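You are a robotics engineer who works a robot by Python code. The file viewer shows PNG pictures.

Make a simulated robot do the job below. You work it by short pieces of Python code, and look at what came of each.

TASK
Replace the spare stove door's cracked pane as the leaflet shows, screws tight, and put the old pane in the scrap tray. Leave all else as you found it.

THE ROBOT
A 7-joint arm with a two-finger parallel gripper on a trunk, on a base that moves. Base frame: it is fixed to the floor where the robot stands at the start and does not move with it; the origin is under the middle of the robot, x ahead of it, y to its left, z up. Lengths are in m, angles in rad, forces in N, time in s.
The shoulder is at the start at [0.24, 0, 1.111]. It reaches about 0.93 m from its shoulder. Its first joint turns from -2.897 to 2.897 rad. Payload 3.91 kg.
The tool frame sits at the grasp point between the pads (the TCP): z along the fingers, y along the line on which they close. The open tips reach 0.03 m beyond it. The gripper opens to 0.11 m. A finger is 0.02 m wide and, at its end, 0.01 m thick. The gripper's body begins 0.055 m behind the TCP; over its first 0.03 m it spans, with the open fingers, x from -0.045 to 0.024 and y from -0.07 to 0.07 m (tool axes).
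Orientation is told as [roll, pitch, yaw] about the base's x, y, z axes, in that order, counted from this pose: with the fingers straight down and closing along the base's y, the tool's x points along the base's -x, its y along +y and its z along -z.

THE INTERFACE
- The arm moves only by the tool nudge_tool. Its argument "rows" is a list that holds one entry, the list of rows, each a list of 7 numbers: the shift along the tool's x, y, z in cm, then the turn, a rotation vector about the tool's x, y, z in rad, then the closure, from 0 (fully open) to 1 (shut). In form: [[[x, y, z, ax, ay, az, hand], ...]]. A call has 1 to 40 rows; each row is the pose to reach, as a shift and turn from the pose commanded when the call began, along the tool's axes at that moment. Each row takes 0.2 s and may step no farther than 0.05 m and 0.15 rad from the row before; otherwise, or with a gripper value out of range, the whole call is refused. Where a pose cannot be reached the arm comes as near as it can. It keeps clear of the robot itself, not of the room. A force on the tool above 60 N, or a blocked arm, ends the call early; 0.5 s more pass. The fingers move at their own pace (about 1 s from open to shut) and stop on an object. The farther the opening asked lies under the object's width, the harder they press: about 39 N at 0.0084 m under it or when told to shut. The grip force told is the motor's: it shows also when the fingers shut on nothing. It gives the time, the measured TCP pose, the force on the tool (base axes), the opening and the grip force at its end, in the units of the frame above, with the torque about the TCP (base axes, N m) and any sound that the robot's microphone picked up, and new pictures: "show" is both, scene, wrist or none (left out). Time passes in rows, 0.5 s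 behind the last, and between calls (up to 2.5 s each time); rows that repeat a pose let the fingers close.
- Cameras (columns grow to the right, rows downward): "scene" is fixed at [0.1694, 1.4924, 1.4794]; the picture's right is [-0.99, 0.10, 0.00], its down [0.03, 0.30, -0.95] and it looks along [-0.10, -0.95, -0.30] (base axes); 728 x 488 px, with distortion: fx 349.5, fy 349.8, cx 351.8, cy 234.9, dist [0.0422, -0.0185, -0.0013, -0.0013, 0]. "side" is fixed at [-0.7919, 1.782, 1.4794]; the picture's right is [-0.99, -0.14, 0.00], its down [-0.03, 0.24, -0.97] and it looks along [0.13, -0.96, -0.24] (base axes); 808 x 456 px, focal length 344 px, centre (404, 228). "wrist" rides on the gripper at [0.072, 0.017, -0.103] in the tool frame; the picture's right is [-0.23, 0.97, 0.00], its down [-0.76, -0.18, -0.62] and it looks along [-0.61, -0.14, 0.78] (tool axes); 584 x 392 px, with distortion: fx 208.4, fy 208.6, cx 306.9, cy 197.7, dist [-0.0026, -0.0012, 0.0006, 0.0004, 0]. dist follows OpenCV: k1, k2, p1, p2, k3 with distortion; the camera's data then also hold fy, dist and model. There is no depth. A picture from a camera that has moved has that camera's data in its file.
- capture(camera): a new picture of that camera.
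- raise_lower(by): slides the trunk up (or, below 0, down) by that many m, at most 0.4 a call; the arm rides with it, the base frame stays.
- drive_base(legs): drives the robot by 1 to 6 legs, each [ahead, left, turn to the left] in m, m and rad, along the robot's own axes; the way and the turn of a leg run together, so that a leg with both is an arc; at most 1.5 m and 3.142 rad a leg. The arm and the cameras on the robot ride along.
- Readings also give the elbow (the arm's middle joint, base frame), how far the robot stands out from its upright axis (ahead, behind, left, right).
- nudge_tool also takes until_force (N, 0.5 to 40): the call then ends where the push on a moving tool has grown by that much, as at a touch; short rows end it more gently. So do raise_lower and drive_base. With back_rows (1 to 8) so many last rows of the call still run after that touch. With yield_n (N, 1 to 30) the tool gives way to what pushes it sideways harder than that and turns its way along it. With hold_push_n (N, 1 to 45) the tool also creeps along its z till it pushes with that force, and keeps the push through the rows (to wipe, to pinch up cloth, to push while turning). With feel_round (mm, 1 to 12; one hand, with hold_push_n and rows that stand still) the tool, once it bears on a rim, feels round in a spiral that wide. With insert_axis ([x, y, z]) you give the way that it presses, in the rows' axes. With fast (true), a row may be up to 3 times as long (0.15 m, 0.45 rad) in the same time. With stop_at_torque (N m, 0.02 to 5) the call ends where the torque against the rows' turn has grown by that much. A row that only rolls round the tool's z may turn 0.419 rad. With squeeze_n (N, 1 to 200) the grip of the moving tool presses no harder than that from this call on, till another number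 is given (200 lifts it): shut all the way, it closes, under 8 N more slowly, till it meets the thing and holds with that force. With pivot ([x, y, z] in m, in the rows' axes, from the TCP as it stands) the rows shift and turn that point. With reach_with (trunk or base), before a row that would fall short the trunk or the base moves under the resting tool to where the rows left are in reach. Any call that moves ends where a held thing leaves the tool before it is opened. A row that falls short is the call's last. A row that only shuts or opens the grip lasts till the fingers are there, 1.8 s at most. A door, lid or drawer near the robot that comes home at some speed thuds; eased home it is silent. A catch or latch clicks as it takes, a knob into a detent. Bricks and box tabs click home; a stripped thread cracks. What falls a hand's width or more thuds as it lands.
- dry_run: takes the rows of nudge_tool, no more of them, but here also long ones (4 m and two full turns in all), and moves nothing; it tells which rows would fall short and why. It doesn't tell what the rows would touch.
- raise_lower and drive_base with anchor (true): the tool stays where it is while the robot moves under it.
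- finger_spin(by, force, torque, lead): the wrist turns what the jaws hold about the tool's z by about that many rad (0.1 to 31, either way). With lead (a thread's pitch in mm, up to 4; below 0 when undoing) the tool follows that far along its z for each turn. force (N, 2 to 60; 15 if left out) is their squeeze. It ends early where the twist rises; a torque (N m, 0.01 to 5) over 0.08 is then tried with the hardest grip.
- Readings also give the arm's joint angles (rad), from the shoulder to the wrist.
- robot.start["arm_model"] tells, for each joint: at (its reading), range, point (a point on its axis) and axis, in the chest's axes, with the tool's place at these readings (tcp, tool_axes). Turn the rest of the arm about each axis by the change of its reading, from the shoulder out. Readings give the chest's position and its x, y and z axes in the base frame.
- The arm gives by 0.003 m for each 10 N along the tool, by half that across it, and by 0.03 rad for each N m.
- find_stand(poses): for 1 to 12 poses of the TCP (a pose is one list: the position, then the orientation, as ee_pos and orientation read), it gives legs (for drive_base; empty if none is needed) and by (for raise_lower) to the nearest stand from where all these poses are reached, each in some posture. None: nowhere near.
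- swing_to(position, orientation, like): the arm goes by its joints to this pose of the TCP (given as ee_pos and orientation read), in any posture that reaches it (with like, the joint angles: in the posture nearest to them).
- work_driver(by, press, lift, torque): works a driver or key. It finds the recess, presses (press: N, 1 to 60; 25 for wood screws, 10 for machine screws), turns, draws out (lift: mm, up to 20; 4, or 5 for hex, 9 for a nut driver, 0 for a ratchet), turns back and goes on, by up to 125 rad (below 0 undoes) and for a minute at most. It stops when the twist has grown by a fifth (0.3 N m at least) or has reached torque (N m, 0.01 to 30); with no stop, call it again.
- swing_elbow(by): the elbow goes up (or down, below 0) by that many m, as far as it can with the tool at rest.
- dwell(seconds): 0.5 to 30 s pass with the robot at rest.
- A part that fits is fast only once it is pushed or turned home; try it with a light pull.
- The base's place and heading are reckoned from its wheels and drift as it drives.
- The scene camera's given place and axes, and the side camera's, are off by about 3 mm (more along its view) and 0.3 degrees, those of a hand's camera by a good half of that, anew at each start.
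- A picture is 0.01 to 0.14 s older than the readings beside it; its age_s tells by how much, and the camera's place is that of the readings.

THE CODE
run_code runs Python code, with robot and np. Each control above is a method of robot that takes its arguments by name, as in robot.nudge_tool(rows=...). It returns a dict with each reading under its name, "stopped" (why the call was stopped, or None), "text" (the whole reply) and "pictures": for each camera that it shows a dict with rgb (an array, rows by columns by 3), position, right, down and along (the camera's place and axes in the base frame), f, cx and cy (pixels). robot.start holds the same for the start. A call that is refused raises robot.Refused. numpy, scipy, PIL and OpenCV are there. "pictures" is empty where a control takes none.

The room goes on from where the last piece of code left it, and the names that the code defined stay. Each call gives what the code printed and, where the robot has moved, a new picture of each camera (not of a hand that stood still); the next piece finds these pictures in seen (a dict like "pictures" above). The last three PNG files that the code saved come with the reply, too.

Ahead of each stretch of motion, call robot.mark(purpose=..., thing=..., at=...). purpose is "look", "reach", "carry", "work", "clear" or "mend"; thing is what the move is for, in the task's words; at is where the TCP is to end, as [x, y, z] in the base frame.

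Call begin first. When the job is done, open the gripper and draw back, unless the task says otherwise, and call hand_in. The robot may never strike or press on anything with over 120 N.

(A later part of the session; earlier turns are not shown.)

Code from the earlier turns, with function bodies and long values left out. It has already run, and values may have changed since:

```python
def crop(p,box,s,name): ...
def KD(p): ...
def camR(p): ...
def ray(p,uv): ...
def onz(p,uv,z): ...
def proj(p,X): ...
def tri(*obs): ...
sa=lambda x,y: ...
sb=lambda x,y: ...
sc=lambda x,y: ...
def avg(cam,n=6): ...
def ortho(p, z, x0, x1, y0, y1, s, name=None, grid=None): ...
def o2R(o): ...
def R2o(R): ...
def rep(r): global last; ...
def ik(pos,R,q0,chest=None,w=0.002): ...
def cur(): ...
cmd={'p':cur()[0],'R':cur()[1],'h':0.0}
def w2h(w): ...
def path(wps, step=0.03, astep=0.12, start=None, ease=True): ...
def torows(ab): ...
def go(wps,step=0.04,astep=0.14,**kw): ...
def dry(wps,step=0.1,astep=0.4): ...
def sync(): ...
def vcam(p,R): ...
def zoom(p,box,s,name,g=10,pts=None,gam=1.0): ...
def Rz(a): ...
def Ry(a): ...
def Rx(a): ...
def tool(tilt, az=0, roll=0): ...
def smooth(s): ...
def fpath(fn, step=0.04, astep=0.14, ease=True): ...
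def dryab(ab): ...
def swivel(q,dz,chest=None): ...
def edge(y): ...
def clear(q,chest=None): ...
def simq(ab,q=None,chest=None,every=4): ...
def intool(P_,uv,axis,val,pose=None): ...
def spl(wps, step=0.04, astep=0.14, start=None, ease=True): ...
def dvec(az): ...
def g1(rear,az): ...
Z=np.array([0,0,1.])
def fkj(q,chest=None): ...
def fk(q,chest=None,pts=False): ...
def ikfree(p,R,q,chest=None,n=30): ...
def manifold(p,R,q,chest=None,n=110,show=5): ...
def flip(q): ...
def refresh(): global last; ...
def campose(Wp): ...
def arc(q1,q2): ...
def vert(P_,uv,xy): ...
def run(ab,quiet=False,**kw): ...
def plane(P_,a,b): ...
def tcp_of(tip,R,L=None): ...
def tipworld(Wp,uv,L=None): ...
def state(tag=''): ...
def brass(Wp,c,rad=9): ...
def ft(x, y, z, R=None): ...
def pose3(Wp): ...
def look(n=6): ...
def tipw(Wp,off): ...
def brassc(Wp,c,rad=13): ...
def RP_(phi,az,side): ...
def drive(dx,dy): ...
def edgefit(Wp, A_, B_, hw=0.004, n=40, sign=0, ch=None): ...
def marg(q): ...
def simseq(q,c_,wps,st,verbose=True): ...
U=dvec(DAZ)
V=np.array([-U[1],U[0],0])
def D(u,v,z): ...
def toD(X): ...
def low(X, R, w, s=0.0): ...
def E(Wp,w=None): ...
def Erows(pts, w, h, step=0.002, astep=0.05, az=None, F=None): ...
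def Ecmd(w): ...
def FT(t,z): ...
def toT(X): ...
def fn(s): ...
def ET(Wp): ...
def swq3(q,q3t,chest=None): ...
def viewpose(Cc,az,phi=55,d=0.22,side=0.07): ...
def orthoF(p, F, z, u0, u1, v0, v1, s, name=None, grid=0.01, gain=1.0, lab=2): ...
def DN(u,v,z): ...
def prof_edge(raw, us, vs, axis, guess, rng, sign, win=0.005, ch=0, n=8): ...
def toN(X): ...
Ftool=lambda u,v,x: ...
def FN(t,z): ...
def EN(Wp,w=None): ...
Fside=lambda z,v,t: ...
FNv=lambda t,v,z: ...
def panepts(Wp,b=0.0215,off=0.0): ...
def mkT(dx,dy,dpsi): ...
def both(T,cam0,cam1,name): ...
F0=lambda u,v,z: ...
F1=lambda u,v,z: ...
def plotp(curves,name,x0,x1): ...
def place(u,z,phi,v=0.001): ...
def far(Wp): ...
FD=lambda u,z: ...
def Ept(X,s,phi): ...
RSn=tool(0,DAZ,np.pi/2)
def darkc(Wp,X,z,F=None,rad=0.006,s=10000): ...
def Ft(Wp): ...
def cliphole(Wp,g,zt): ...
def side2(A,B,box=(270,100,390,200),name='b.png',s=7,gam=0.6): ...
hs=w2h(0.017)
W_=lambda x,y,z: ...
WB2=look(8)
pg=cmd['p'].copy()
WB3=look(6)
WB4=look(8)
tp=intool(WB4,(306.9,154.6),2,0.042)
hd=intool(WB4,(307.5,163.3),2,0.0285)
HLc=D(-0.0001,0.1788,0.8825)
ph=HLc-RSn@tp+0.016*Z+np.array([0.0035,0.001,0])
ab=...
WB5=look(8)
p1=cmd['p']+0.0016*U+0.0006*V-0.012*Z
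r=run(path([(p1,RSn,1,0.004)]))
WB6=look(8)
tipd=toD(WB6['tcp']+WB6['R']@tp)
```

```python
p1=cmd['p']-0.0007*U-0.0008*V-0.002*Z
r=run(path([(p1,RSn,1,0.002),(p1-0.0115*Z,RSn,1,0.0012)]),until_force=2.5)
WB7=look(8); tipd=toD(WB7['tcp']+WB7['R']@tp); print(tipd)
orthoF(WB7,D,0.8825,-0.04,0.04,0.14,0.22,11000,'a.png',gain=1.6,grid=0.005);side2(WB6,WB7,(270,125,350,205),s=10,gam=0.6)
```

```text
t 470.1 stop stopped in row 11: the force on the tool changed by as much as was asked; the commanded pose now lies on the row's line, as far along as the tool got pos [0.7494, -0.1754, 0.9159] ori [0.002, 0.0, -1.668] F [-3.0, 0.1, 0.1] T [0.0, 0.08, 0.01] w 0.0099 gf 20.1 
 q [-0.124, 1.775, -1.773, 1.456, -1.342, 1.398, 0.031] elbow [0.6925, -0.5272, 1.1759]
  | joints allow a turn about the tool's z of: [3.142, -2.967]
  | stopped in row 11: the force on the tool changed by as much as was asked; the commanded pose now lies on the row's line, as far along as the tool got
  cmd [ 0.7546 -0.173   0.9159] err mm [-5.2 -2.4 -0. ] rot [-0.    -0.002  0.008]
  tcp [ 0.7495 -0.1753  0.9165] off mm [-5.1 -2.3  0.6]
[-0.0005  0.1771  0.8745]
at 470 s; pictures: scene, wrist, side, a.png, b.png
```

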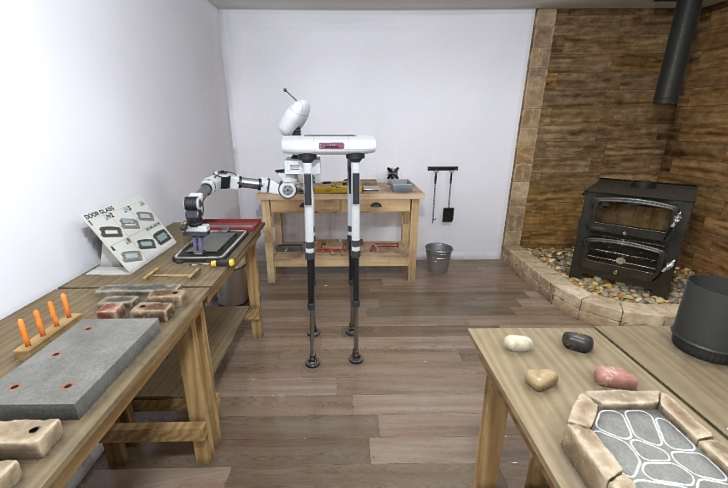

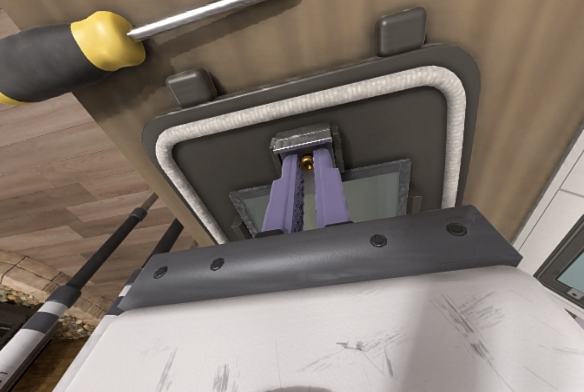

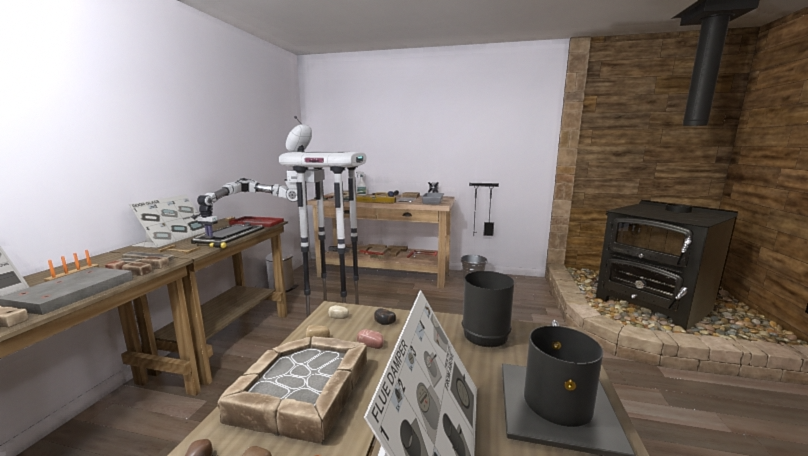

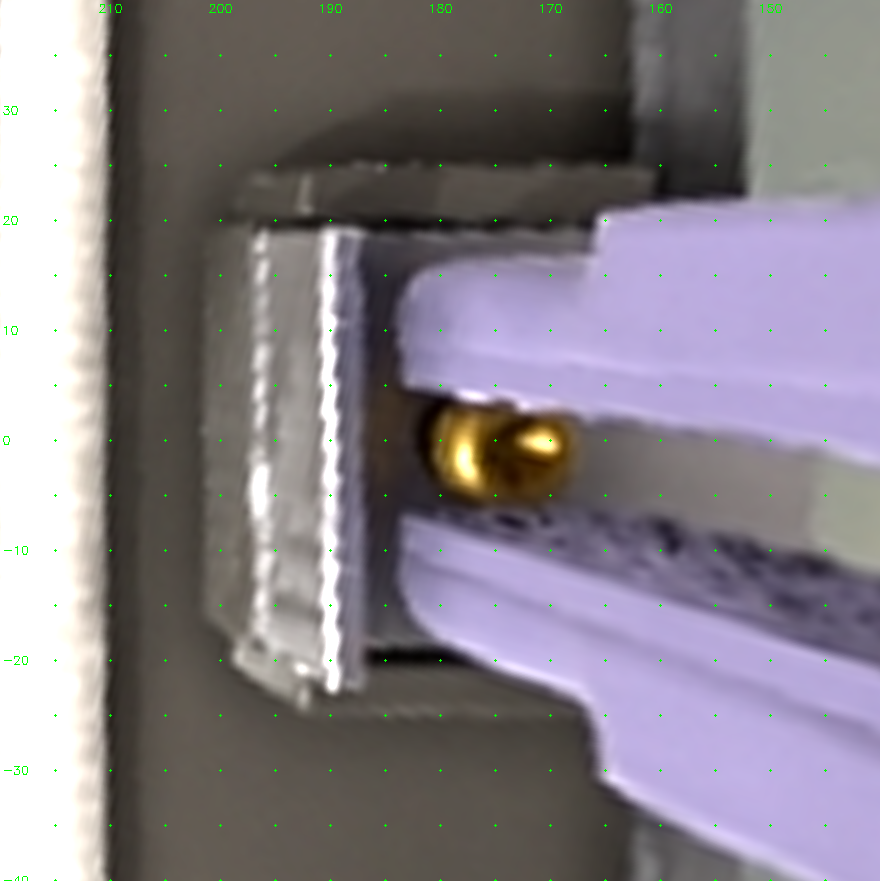

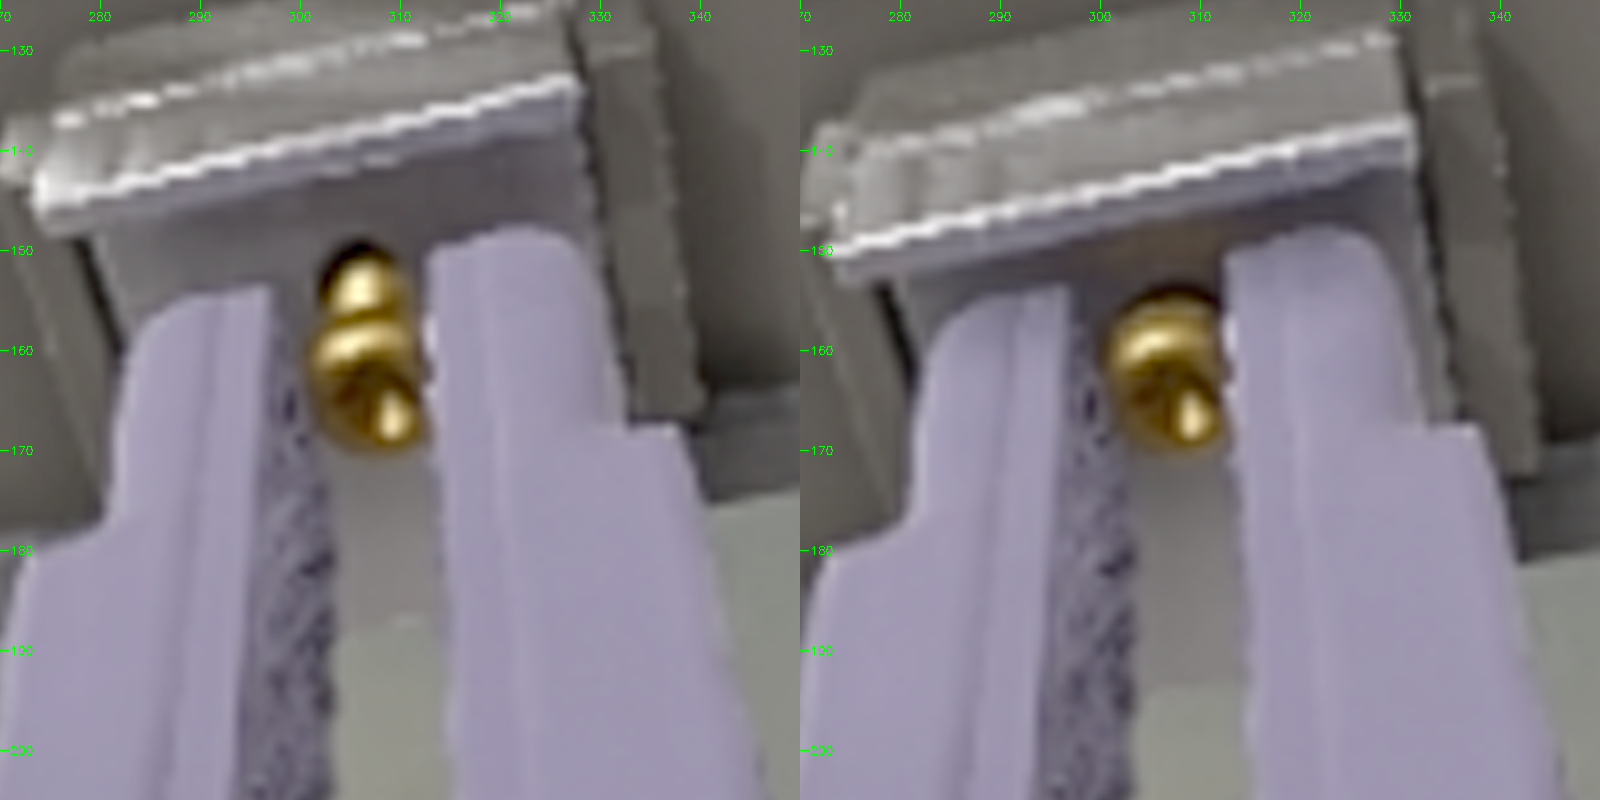

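```python
p1=cmd['p'].copy()
ab=[(p1,RSn,hs)]
ab+=spl([(p1+0.018*Z,RSn,hs),(p1+0.034*Z-0.014*V+0.004*U,RSn,hs)],step=0.014,start=ab[-1])
robot.mark(purpose='clear',thing='screw',at=[float(x) for x in ab[-1][0]])
r=run(ab)
WB8=look(8)
orthoF(WB8,D,0.888,-0.04,0.04,0.14,0.22,11000,'a.png',gain=1.4,grid=0.005);
```

```text
t 471.9 stop None pos [0.7526, -0.1901, 0.9502] ori [0.002, 0.0, -1.668] F [0.5, 0.3, -0.4] T [0.01, 0.01, 0.03] w 0.0168 gf 0.2 
 q [-0.079, 1.824, -1.73, 1.487, -1.306, 1.438, 0.021] elbow [0.6947, -0.545, 1.1935]
  | joints allow a turn about the tool's z of: [3.142, -2.967]
  cmd [ 0.7571 -0.1873  0.9499] err mm [-4.5 -2.8  0.3] rot [-0.    -0.002  0.008]
  tcp [ 0.7523 -0.1888  0.9509] off mm [-4.8 -1.5  1. ]
at 472 s; pictures: scene, wrist, side, a.png
```

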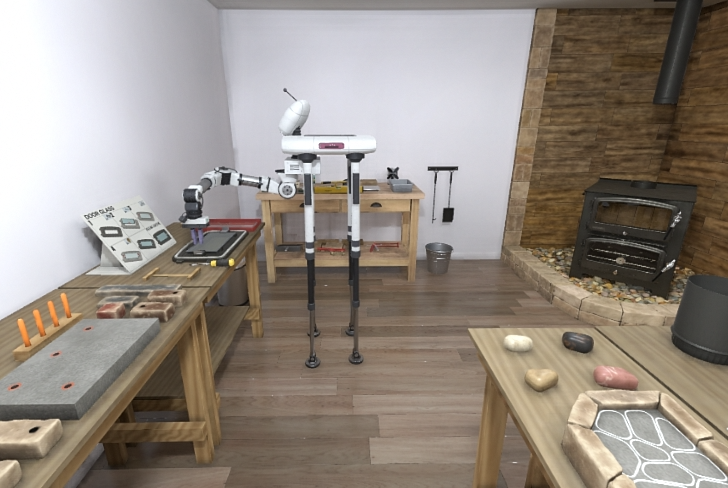

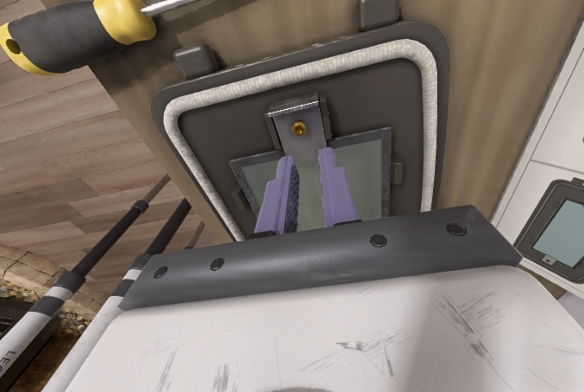

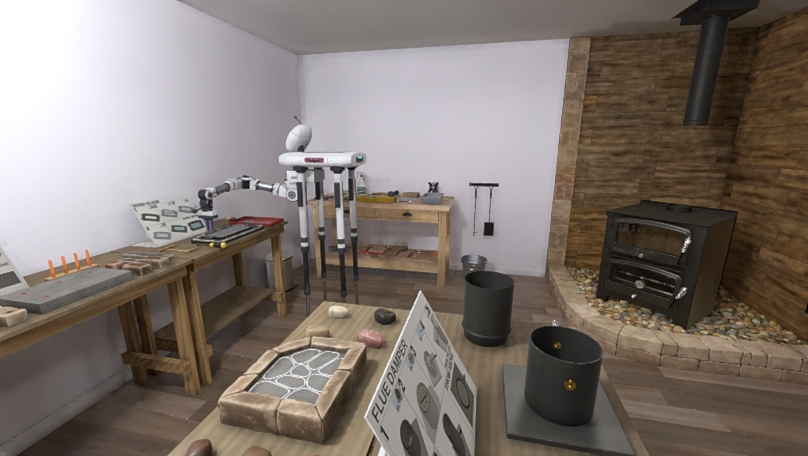

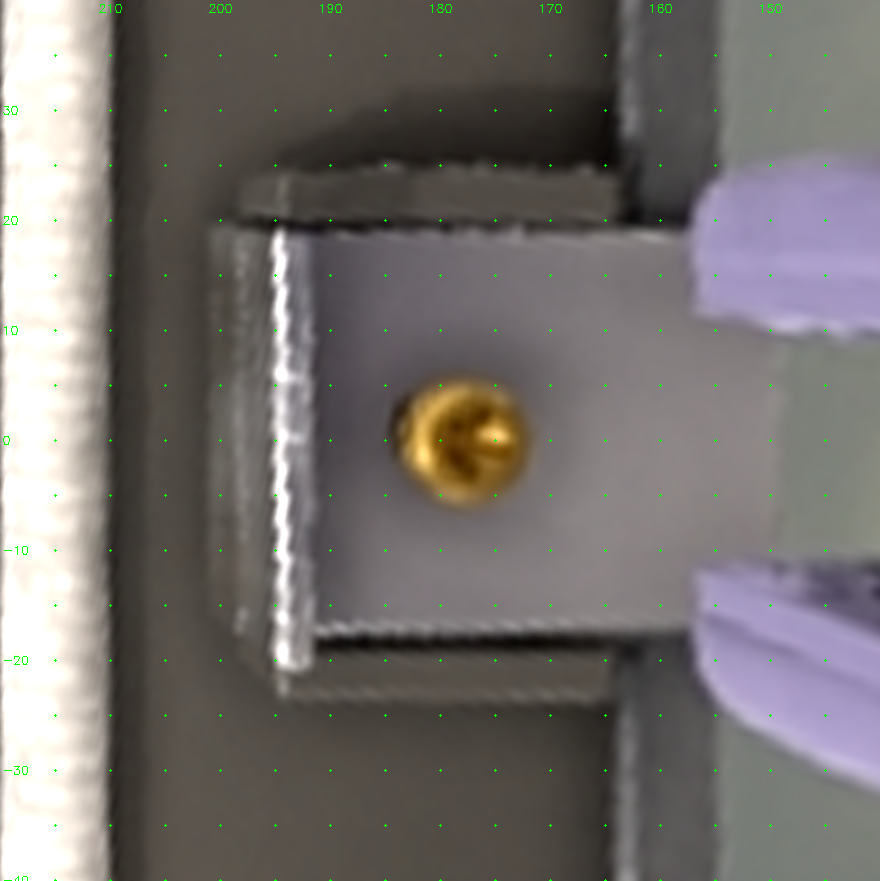

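```python
pg=np.array([1.0083,-0.8114,0.9005])
ab=spl([(np.array([0.86,-0.5,0.978]),RSn,hs),(pg+np.array([-0.012,0.02,0.052]),RSn,hs),(pg+0.02*Z,RSn,hs)],step=0.045)
ab+=path([(pg,RSn,hs,0.005)],start=ab[-1])
dryab(ab)
robot.mark(purpose='reach',thing='screw',at=[float(x) for x in pg])
r=run(ab)
WB9=look(8)
side2(WB2,WB9,(270,125,350,205),s=10,gam=0.7)
```

```text
21 rows: every row is in reach
t 476.5 stop None pos [1.0096, -0.8121, 0.9013] ori [0.002, -0.002, -1.67] F [-0.1, 0.9, 0.3] T [0.02, 0.01, 0.01] w 0.0168 gf 0.1 
 q [0.627, 1.63, -1.744, 0.702, -1.401, 1.504, -1.442] elbow [0.6466, -0.7869, 1.1231]
  | joints allow a turn about the tool's z of: [4.538, -1.571]
  cmd [ 1.0083 -0.8114  0.9005] err mm [ 1.3 -0.7  0.8] rot [-0.002 -0.002  0.006]
  tcp [ 1.0096 -0.8112  0.9023] off mm [1.3 0.2 1.8]
at 476 s; pictures: scene, wrist, side, b.png
```

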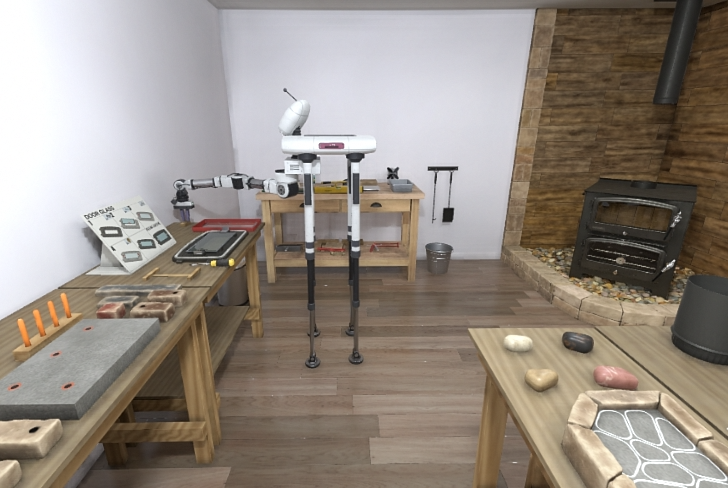

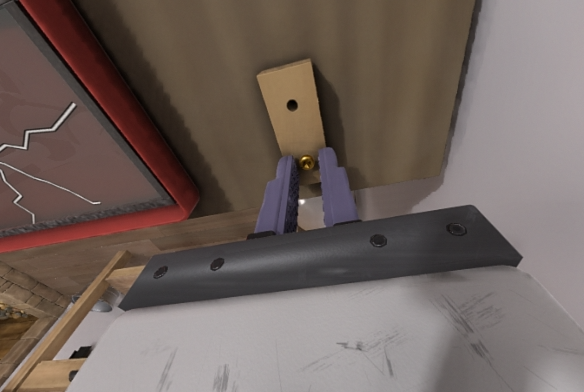

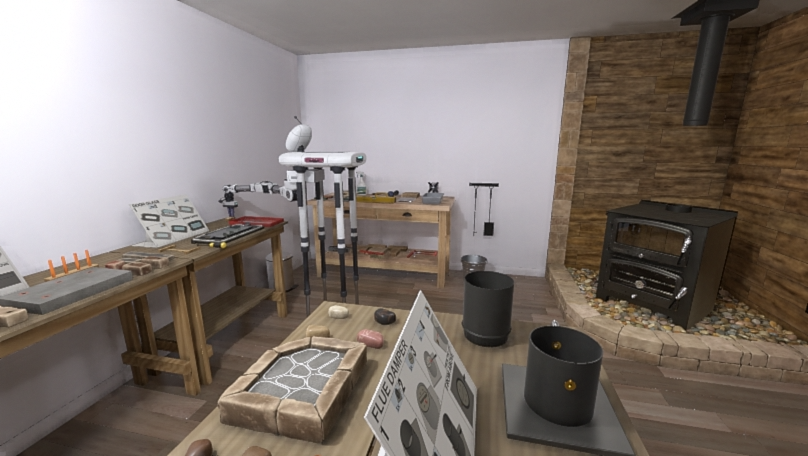

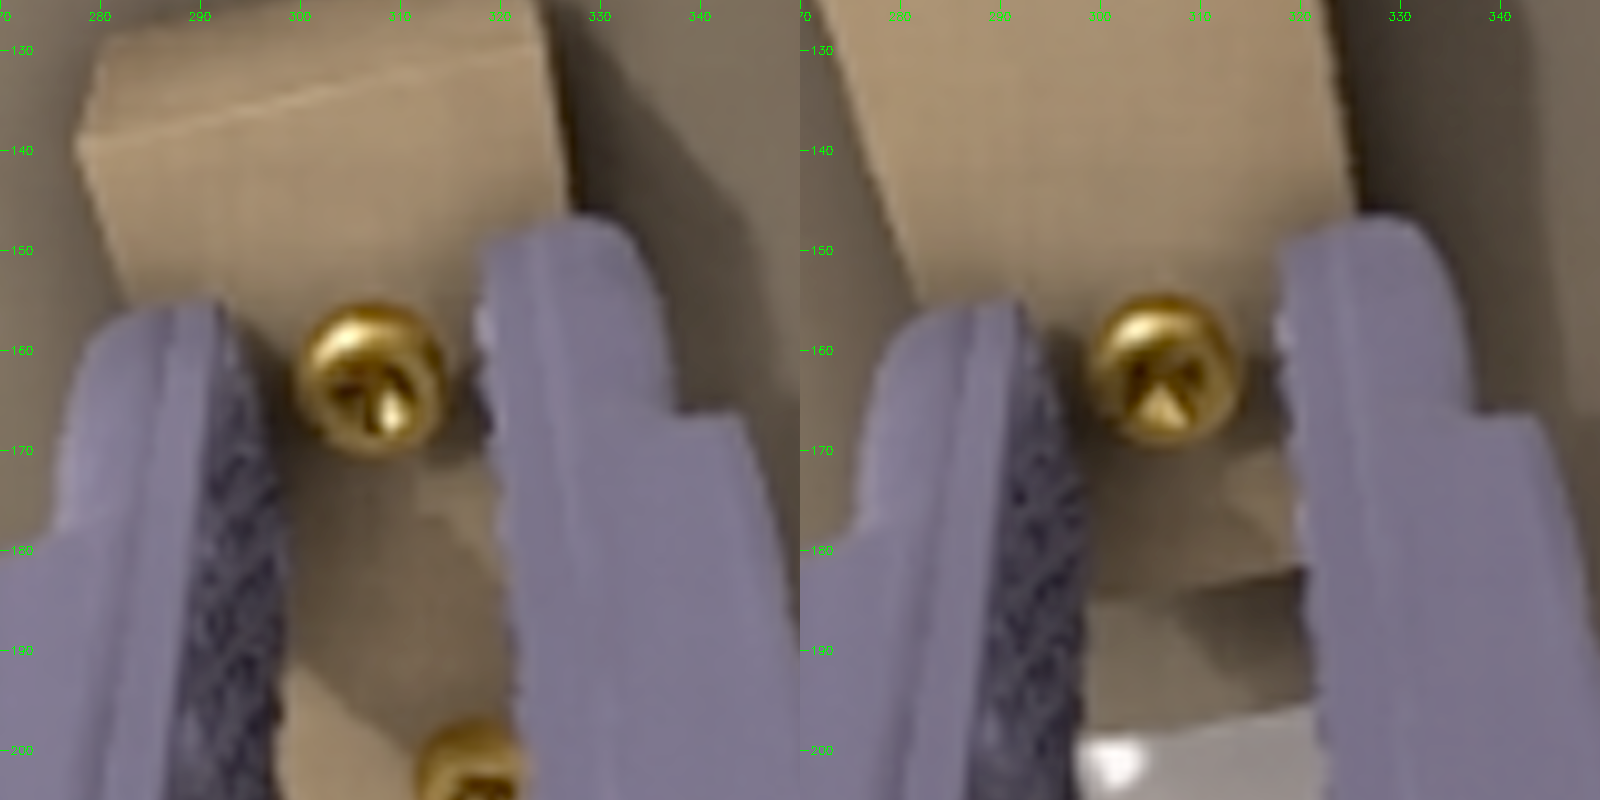

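```python
r=run(path([(cmd['p']+np.array([-0.0003,0,-0.003]),RSn,hs,0.0008)]),until_force=2.5)
pg=cmd['p'].copy()
r=run([(pg,RSn,1.0)],squeeze_n=18)
WB10=look(6)
assert 0.008<r['grip_width']<0.012
HRc=D(-0.0008,-0.1812,0.8825)
ph=HRc-RSn@tp+0.015*Z+np.array([0.0008,0.0025,0])
robot.mark(purpose='carry',thing='screw',at=[float(x) for x in HRc+0.034*Z])
ab=path([(pg+0.016*Z,RSn,1,0.004)])
ab+=spl([(pg+np.array([-0.005,0.005,0.045]),RSn,1),(np.array([0.86,-0.67,0.975]),RSn,1),(ph+np.array([0.006,-0.006,0.022]),RSn,1),(ph,RSn,1)],step=0.035,start=ab[-1])
r=run(ab)
WB11=look(8); print(toD(WB11['tcp']+WB11['R']@tp))
orthoF(WB11,D,0.8825,-0.04,0.04,-0.22,-0.14,11000,'a.png',gain=1.3,grid=0.005)
side2(WB5,WB11,(270,115,350,195),s=10,gam=0.7)
```

```text
t 477.5 stop None pos [1.01, -0.8107, 0.9001] ori [0.002, 0.0, -1.668] F [0.5, 0.1, 0.9] T [0.03, -0.01, 0.0] w 0.0166 gf 0.1 
 q [0.627, 1.627, -1.745, 0.702, -1.401, 1.501, -1.442] elbow [0.6496, -0.7884, 1.1216]
  | joints allow a turn about the tool's z of: [4.538, -1.571]
  cmd [ 1.008  -0.8114  0.8975] err mm [2.  0.7 2.6] rot [-0.    -0.002  0.008]
t 478.5 stop None pos [1.0097, -0.8117, 0.901] ori [-0.001, 0.0, -1.666] F [0.1, 0.3, 2.2] T [0.04, 0.02, -0.02] w 0.0098 gf 20.6 
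 q [0.627, 1.627, -1.745, 0.703, -1.401, 1.501, -1.442] elbow [0.6496, -0.7884, 1.1216]
  | mean force: [0.14, 0.11, 2.26]
  | joints allow a turn about the tool's z of: [4.538, -1.571]
  cmd [ 1.008  -0.8114  0.8975] err mm [ 1.7 -0.3  3.5] rot [0.    0.001 0.01 ]
  tcp [ 1.009  -0.8106  0.9005] off mm [1.  0.8 3. ]
t 482.6 stop None pos [0.7104, -0.5302, 0.939] ori [0.001, 0.0, -1.666] F [0.1, 0.4, -0.8] T [0.0, 0.01, -0.02] w 0.0098 gf 20.3 
 q [0.927, 1.836, -1.59, 2.25, -1.375, 1.391, -0.204] elbow [0.5706, -0.8611, 1.2034]
  | joints allow a turn about the tool's z of: [3.316, -2.793]
  cmd [ 0.7126 -0.5291  0.9395] err mm [-2.2 -1.1 -0.5] rot [-0.    -0.001  0.01 ]
  tcp [ 0.7103 -0.5299  0.9396] off mm [-2.3 -0.7  0.1]
[-0.0024 -0.1796  0.8976]
at 483 s; pictures: scene, wrist, side, a.png, b.png
```

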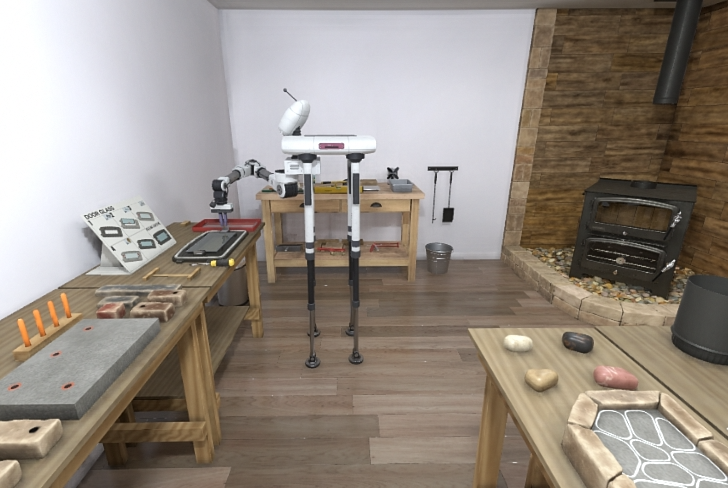

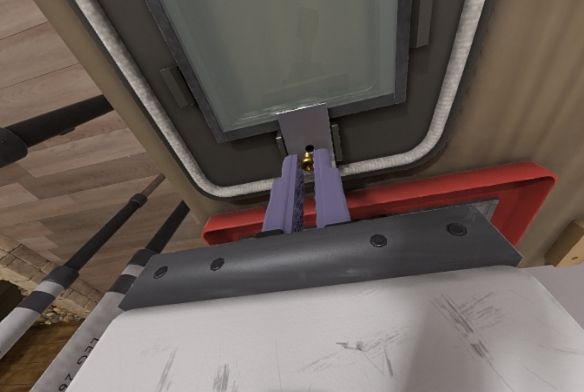

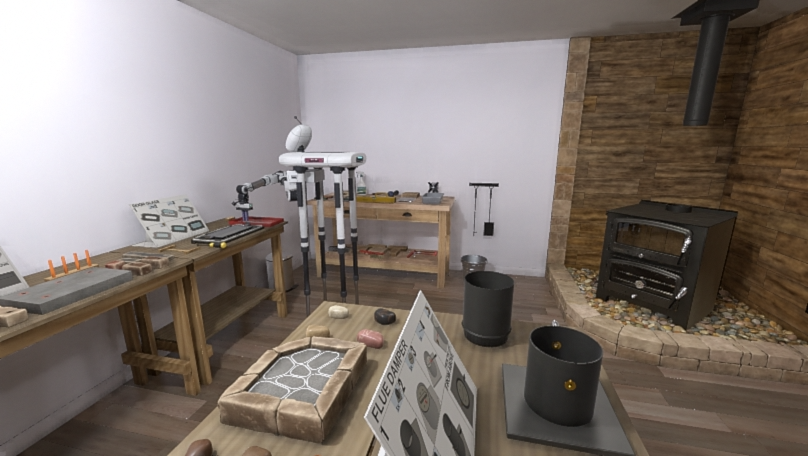

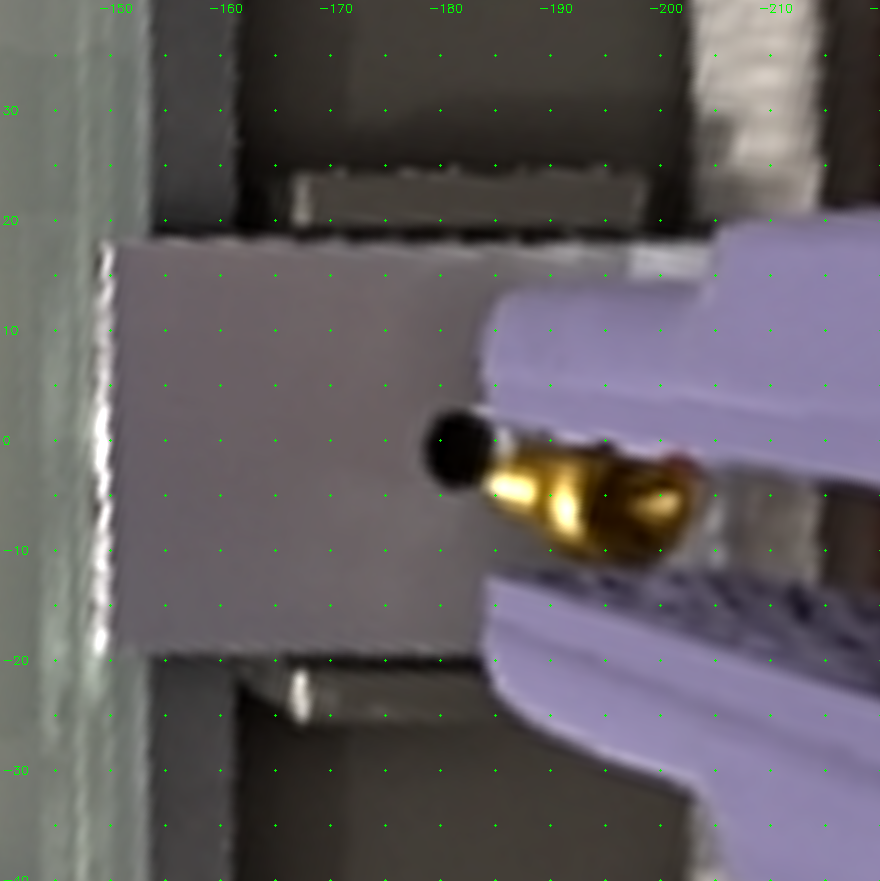

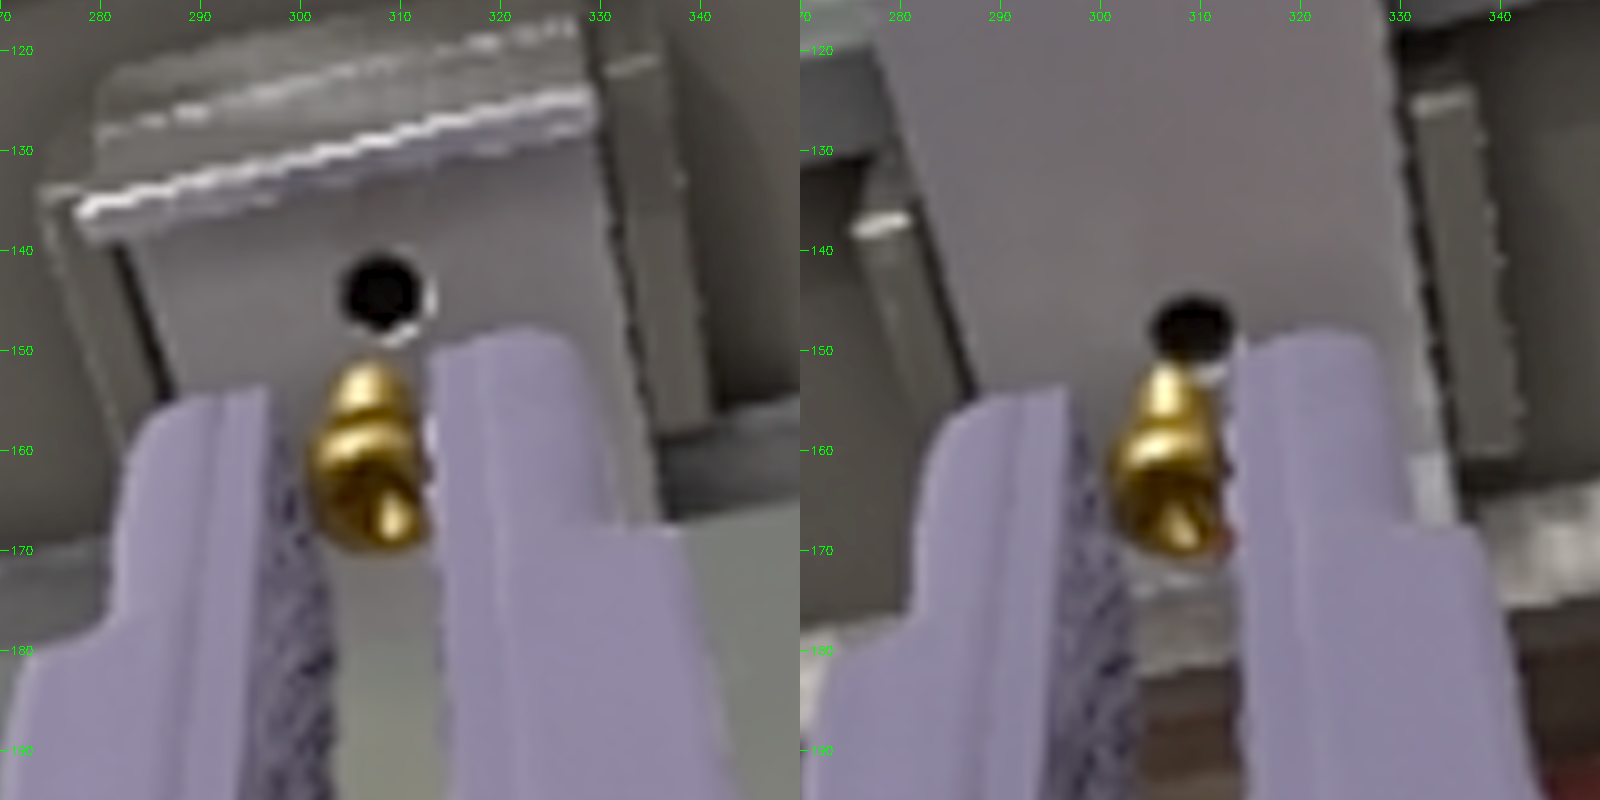

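```python
p1=cmd['p']+0.0013*U-0.0026*V-0.012*Z
r=run(path([(p1,RSn,1,0.004)]))
WB12=look(8); tipd=toD(WB12['tcp']+WB12['R']@tp); print(tipd)
orthoF(WB12,D,0.8825,-0.04,0.04,-0.22,-0.14,11000,'a.png',gain=1.5,grid=0.005);side2(WB6,WB12,(270,125,350,205),s=10,gam=0.6)
```

```text
t 483.6 stop None pos [0.7136, -0.5351, 0.9273] ori [0.001, 0.0, -1.666] F [0.3, 0.5, 0.3] T [0.0, 0.02, 0.0] w 0.0098 gf 20.6 
 q [0.93, 1.822, -1.621, 2.248, -1.405, 1.377, -0.211] elbow [0.5742, -0.8605, 1.1944]
  | joints allow a turn about the tool's z of: [3.316, -2.793]
  cmd [ 0.7136 -0.5318  0.9275] err mm [ 0.  -3.3 -0.2] rot [-0.    -0.001  0.01 ]
  tcp [ 0.7125 -0.5343  0.9272] off mm [-1.1 -2.5 -0.3]
[ 0.0002 -0.1839  0.8852]
at 484 s; pictures: scene, wrist, side, a.png, b.png
```

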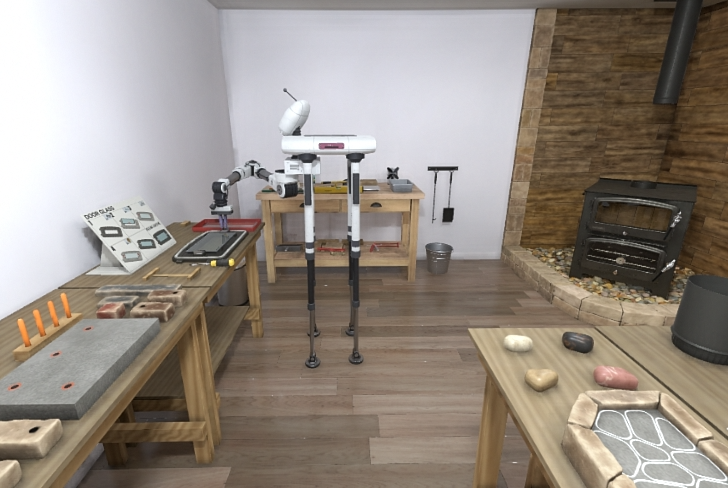

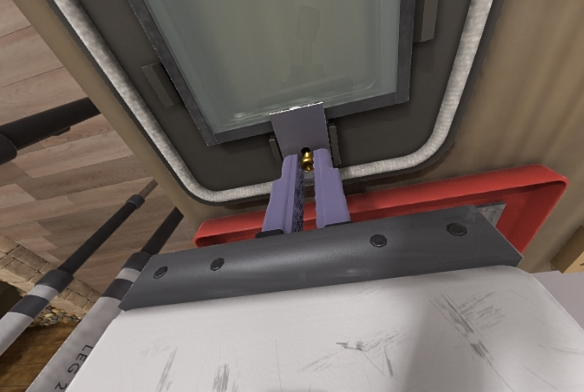

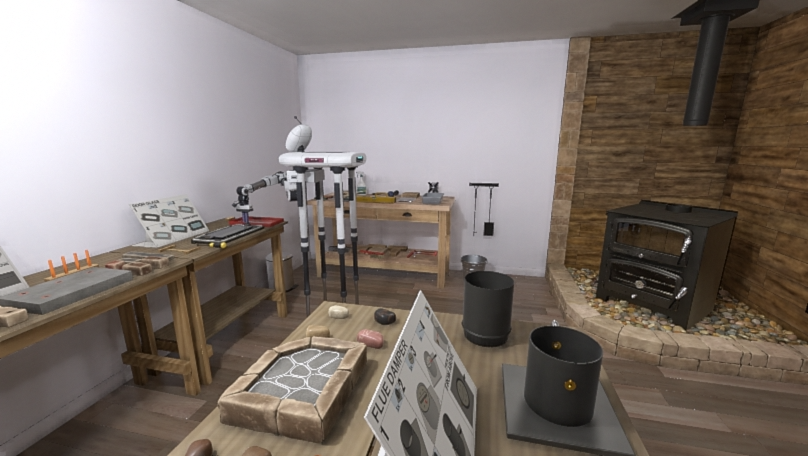

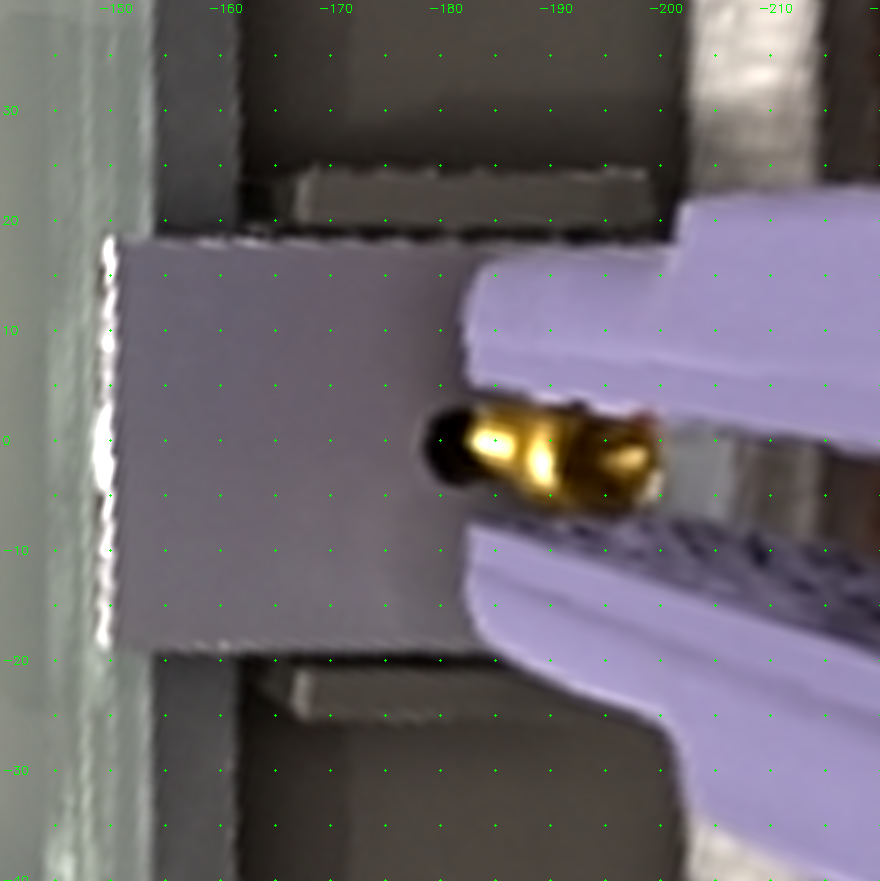

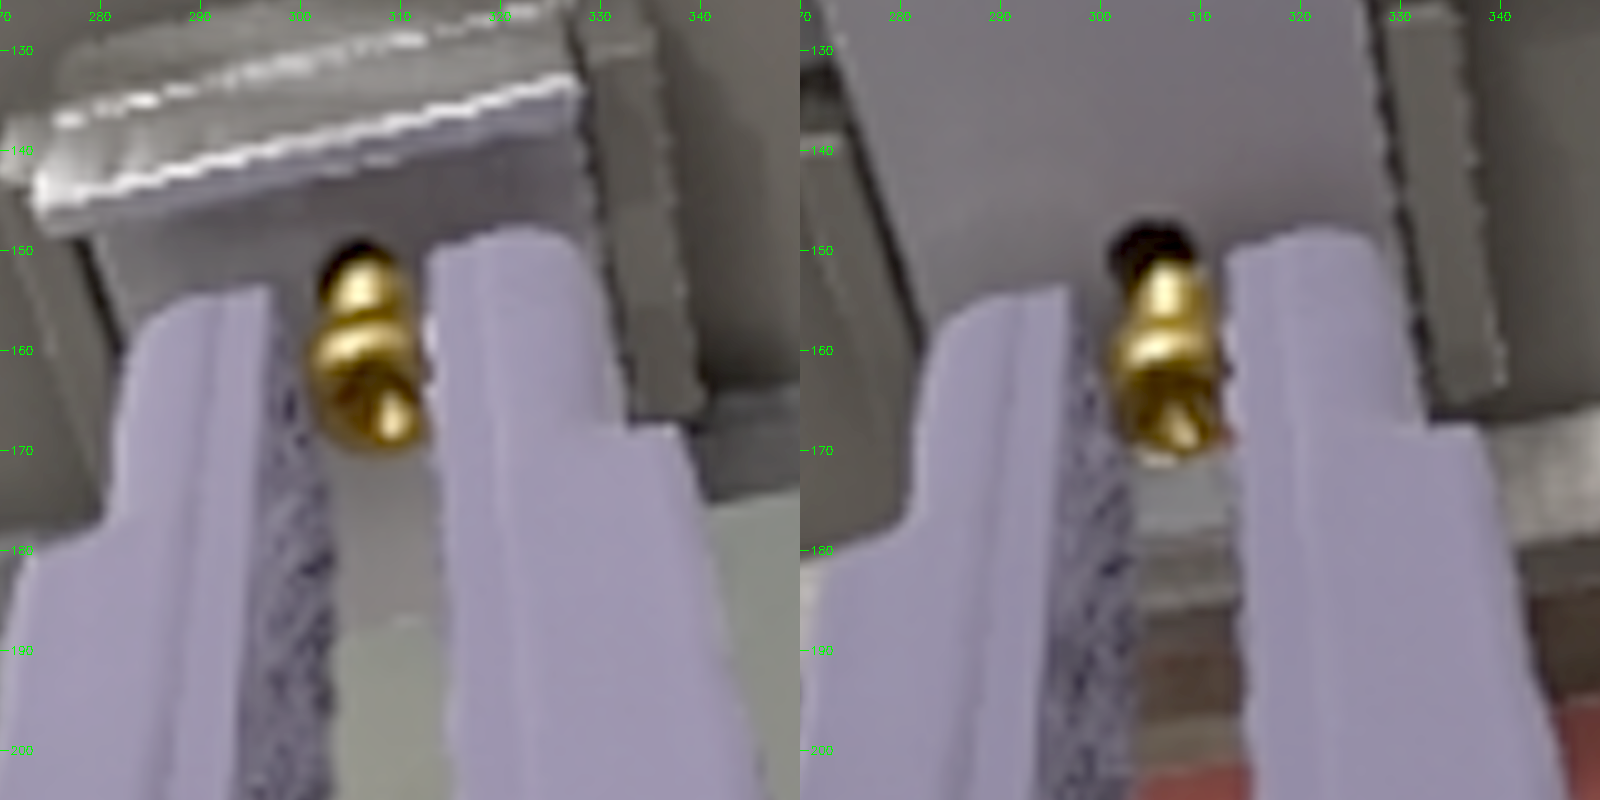

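```python
p1=cmd['p']-0.0011*U+0.0007*V-0.0012*Z
r=run(path([(p1,RSn,1,0.002),(p1-0.0118*Z,RSn,1,0.0012)]),until_force=2.5)
WB13=look(8); tipd=toD(WB13['tcp']+WB13['R']@tp); print(tipd)
orthoF(WB13,D,0.8825,-0.04,0.04,-0.22,-0.14,11000,'a.png',gain=1.5,grid=0.005);side2(WB7,WB13,(270,125,350,205),s=10,gam=0.6)
```

```text
t 486.5 stop stopped in row 11: the force on the tool changed by as much as was asked; the commanded pose now lies on the row's line, as far along as the tool got pos [0.7123, -0.5328, 0.9162] ori [0.001, 0.0, -1.666] F [0.8, 0.4, -0.3] T [-0.02, 0.01, 0.01] w 0.0097 gf 19.9 
 q [0.922, 1.81, -1.648, 2.253, -1.433, 1.361, -0.199] elbow [0.5756, -0.8601, 1.1908]
  | joints allow a turn about the tool's z of: [3.316, -2.793]
  | stopped in row 11: the force on the tool changed by as much as was asked; the commanded pose now lies on the row's line, as far along as the tool got
  cmd [ 0.7126 -0.531   0.9162] err mm [-0.3 -1.8 -0. ] rot [-0.    -0.001  0.01 ]
  tcp [ 0.7119 -0.5329  0.9163] off mm [-0.7 -1.8  0. ]
[-0.0005 -0.1824  0.8743]
at 486 s; pictures: scene, wrist, side, a.png, b.png
```

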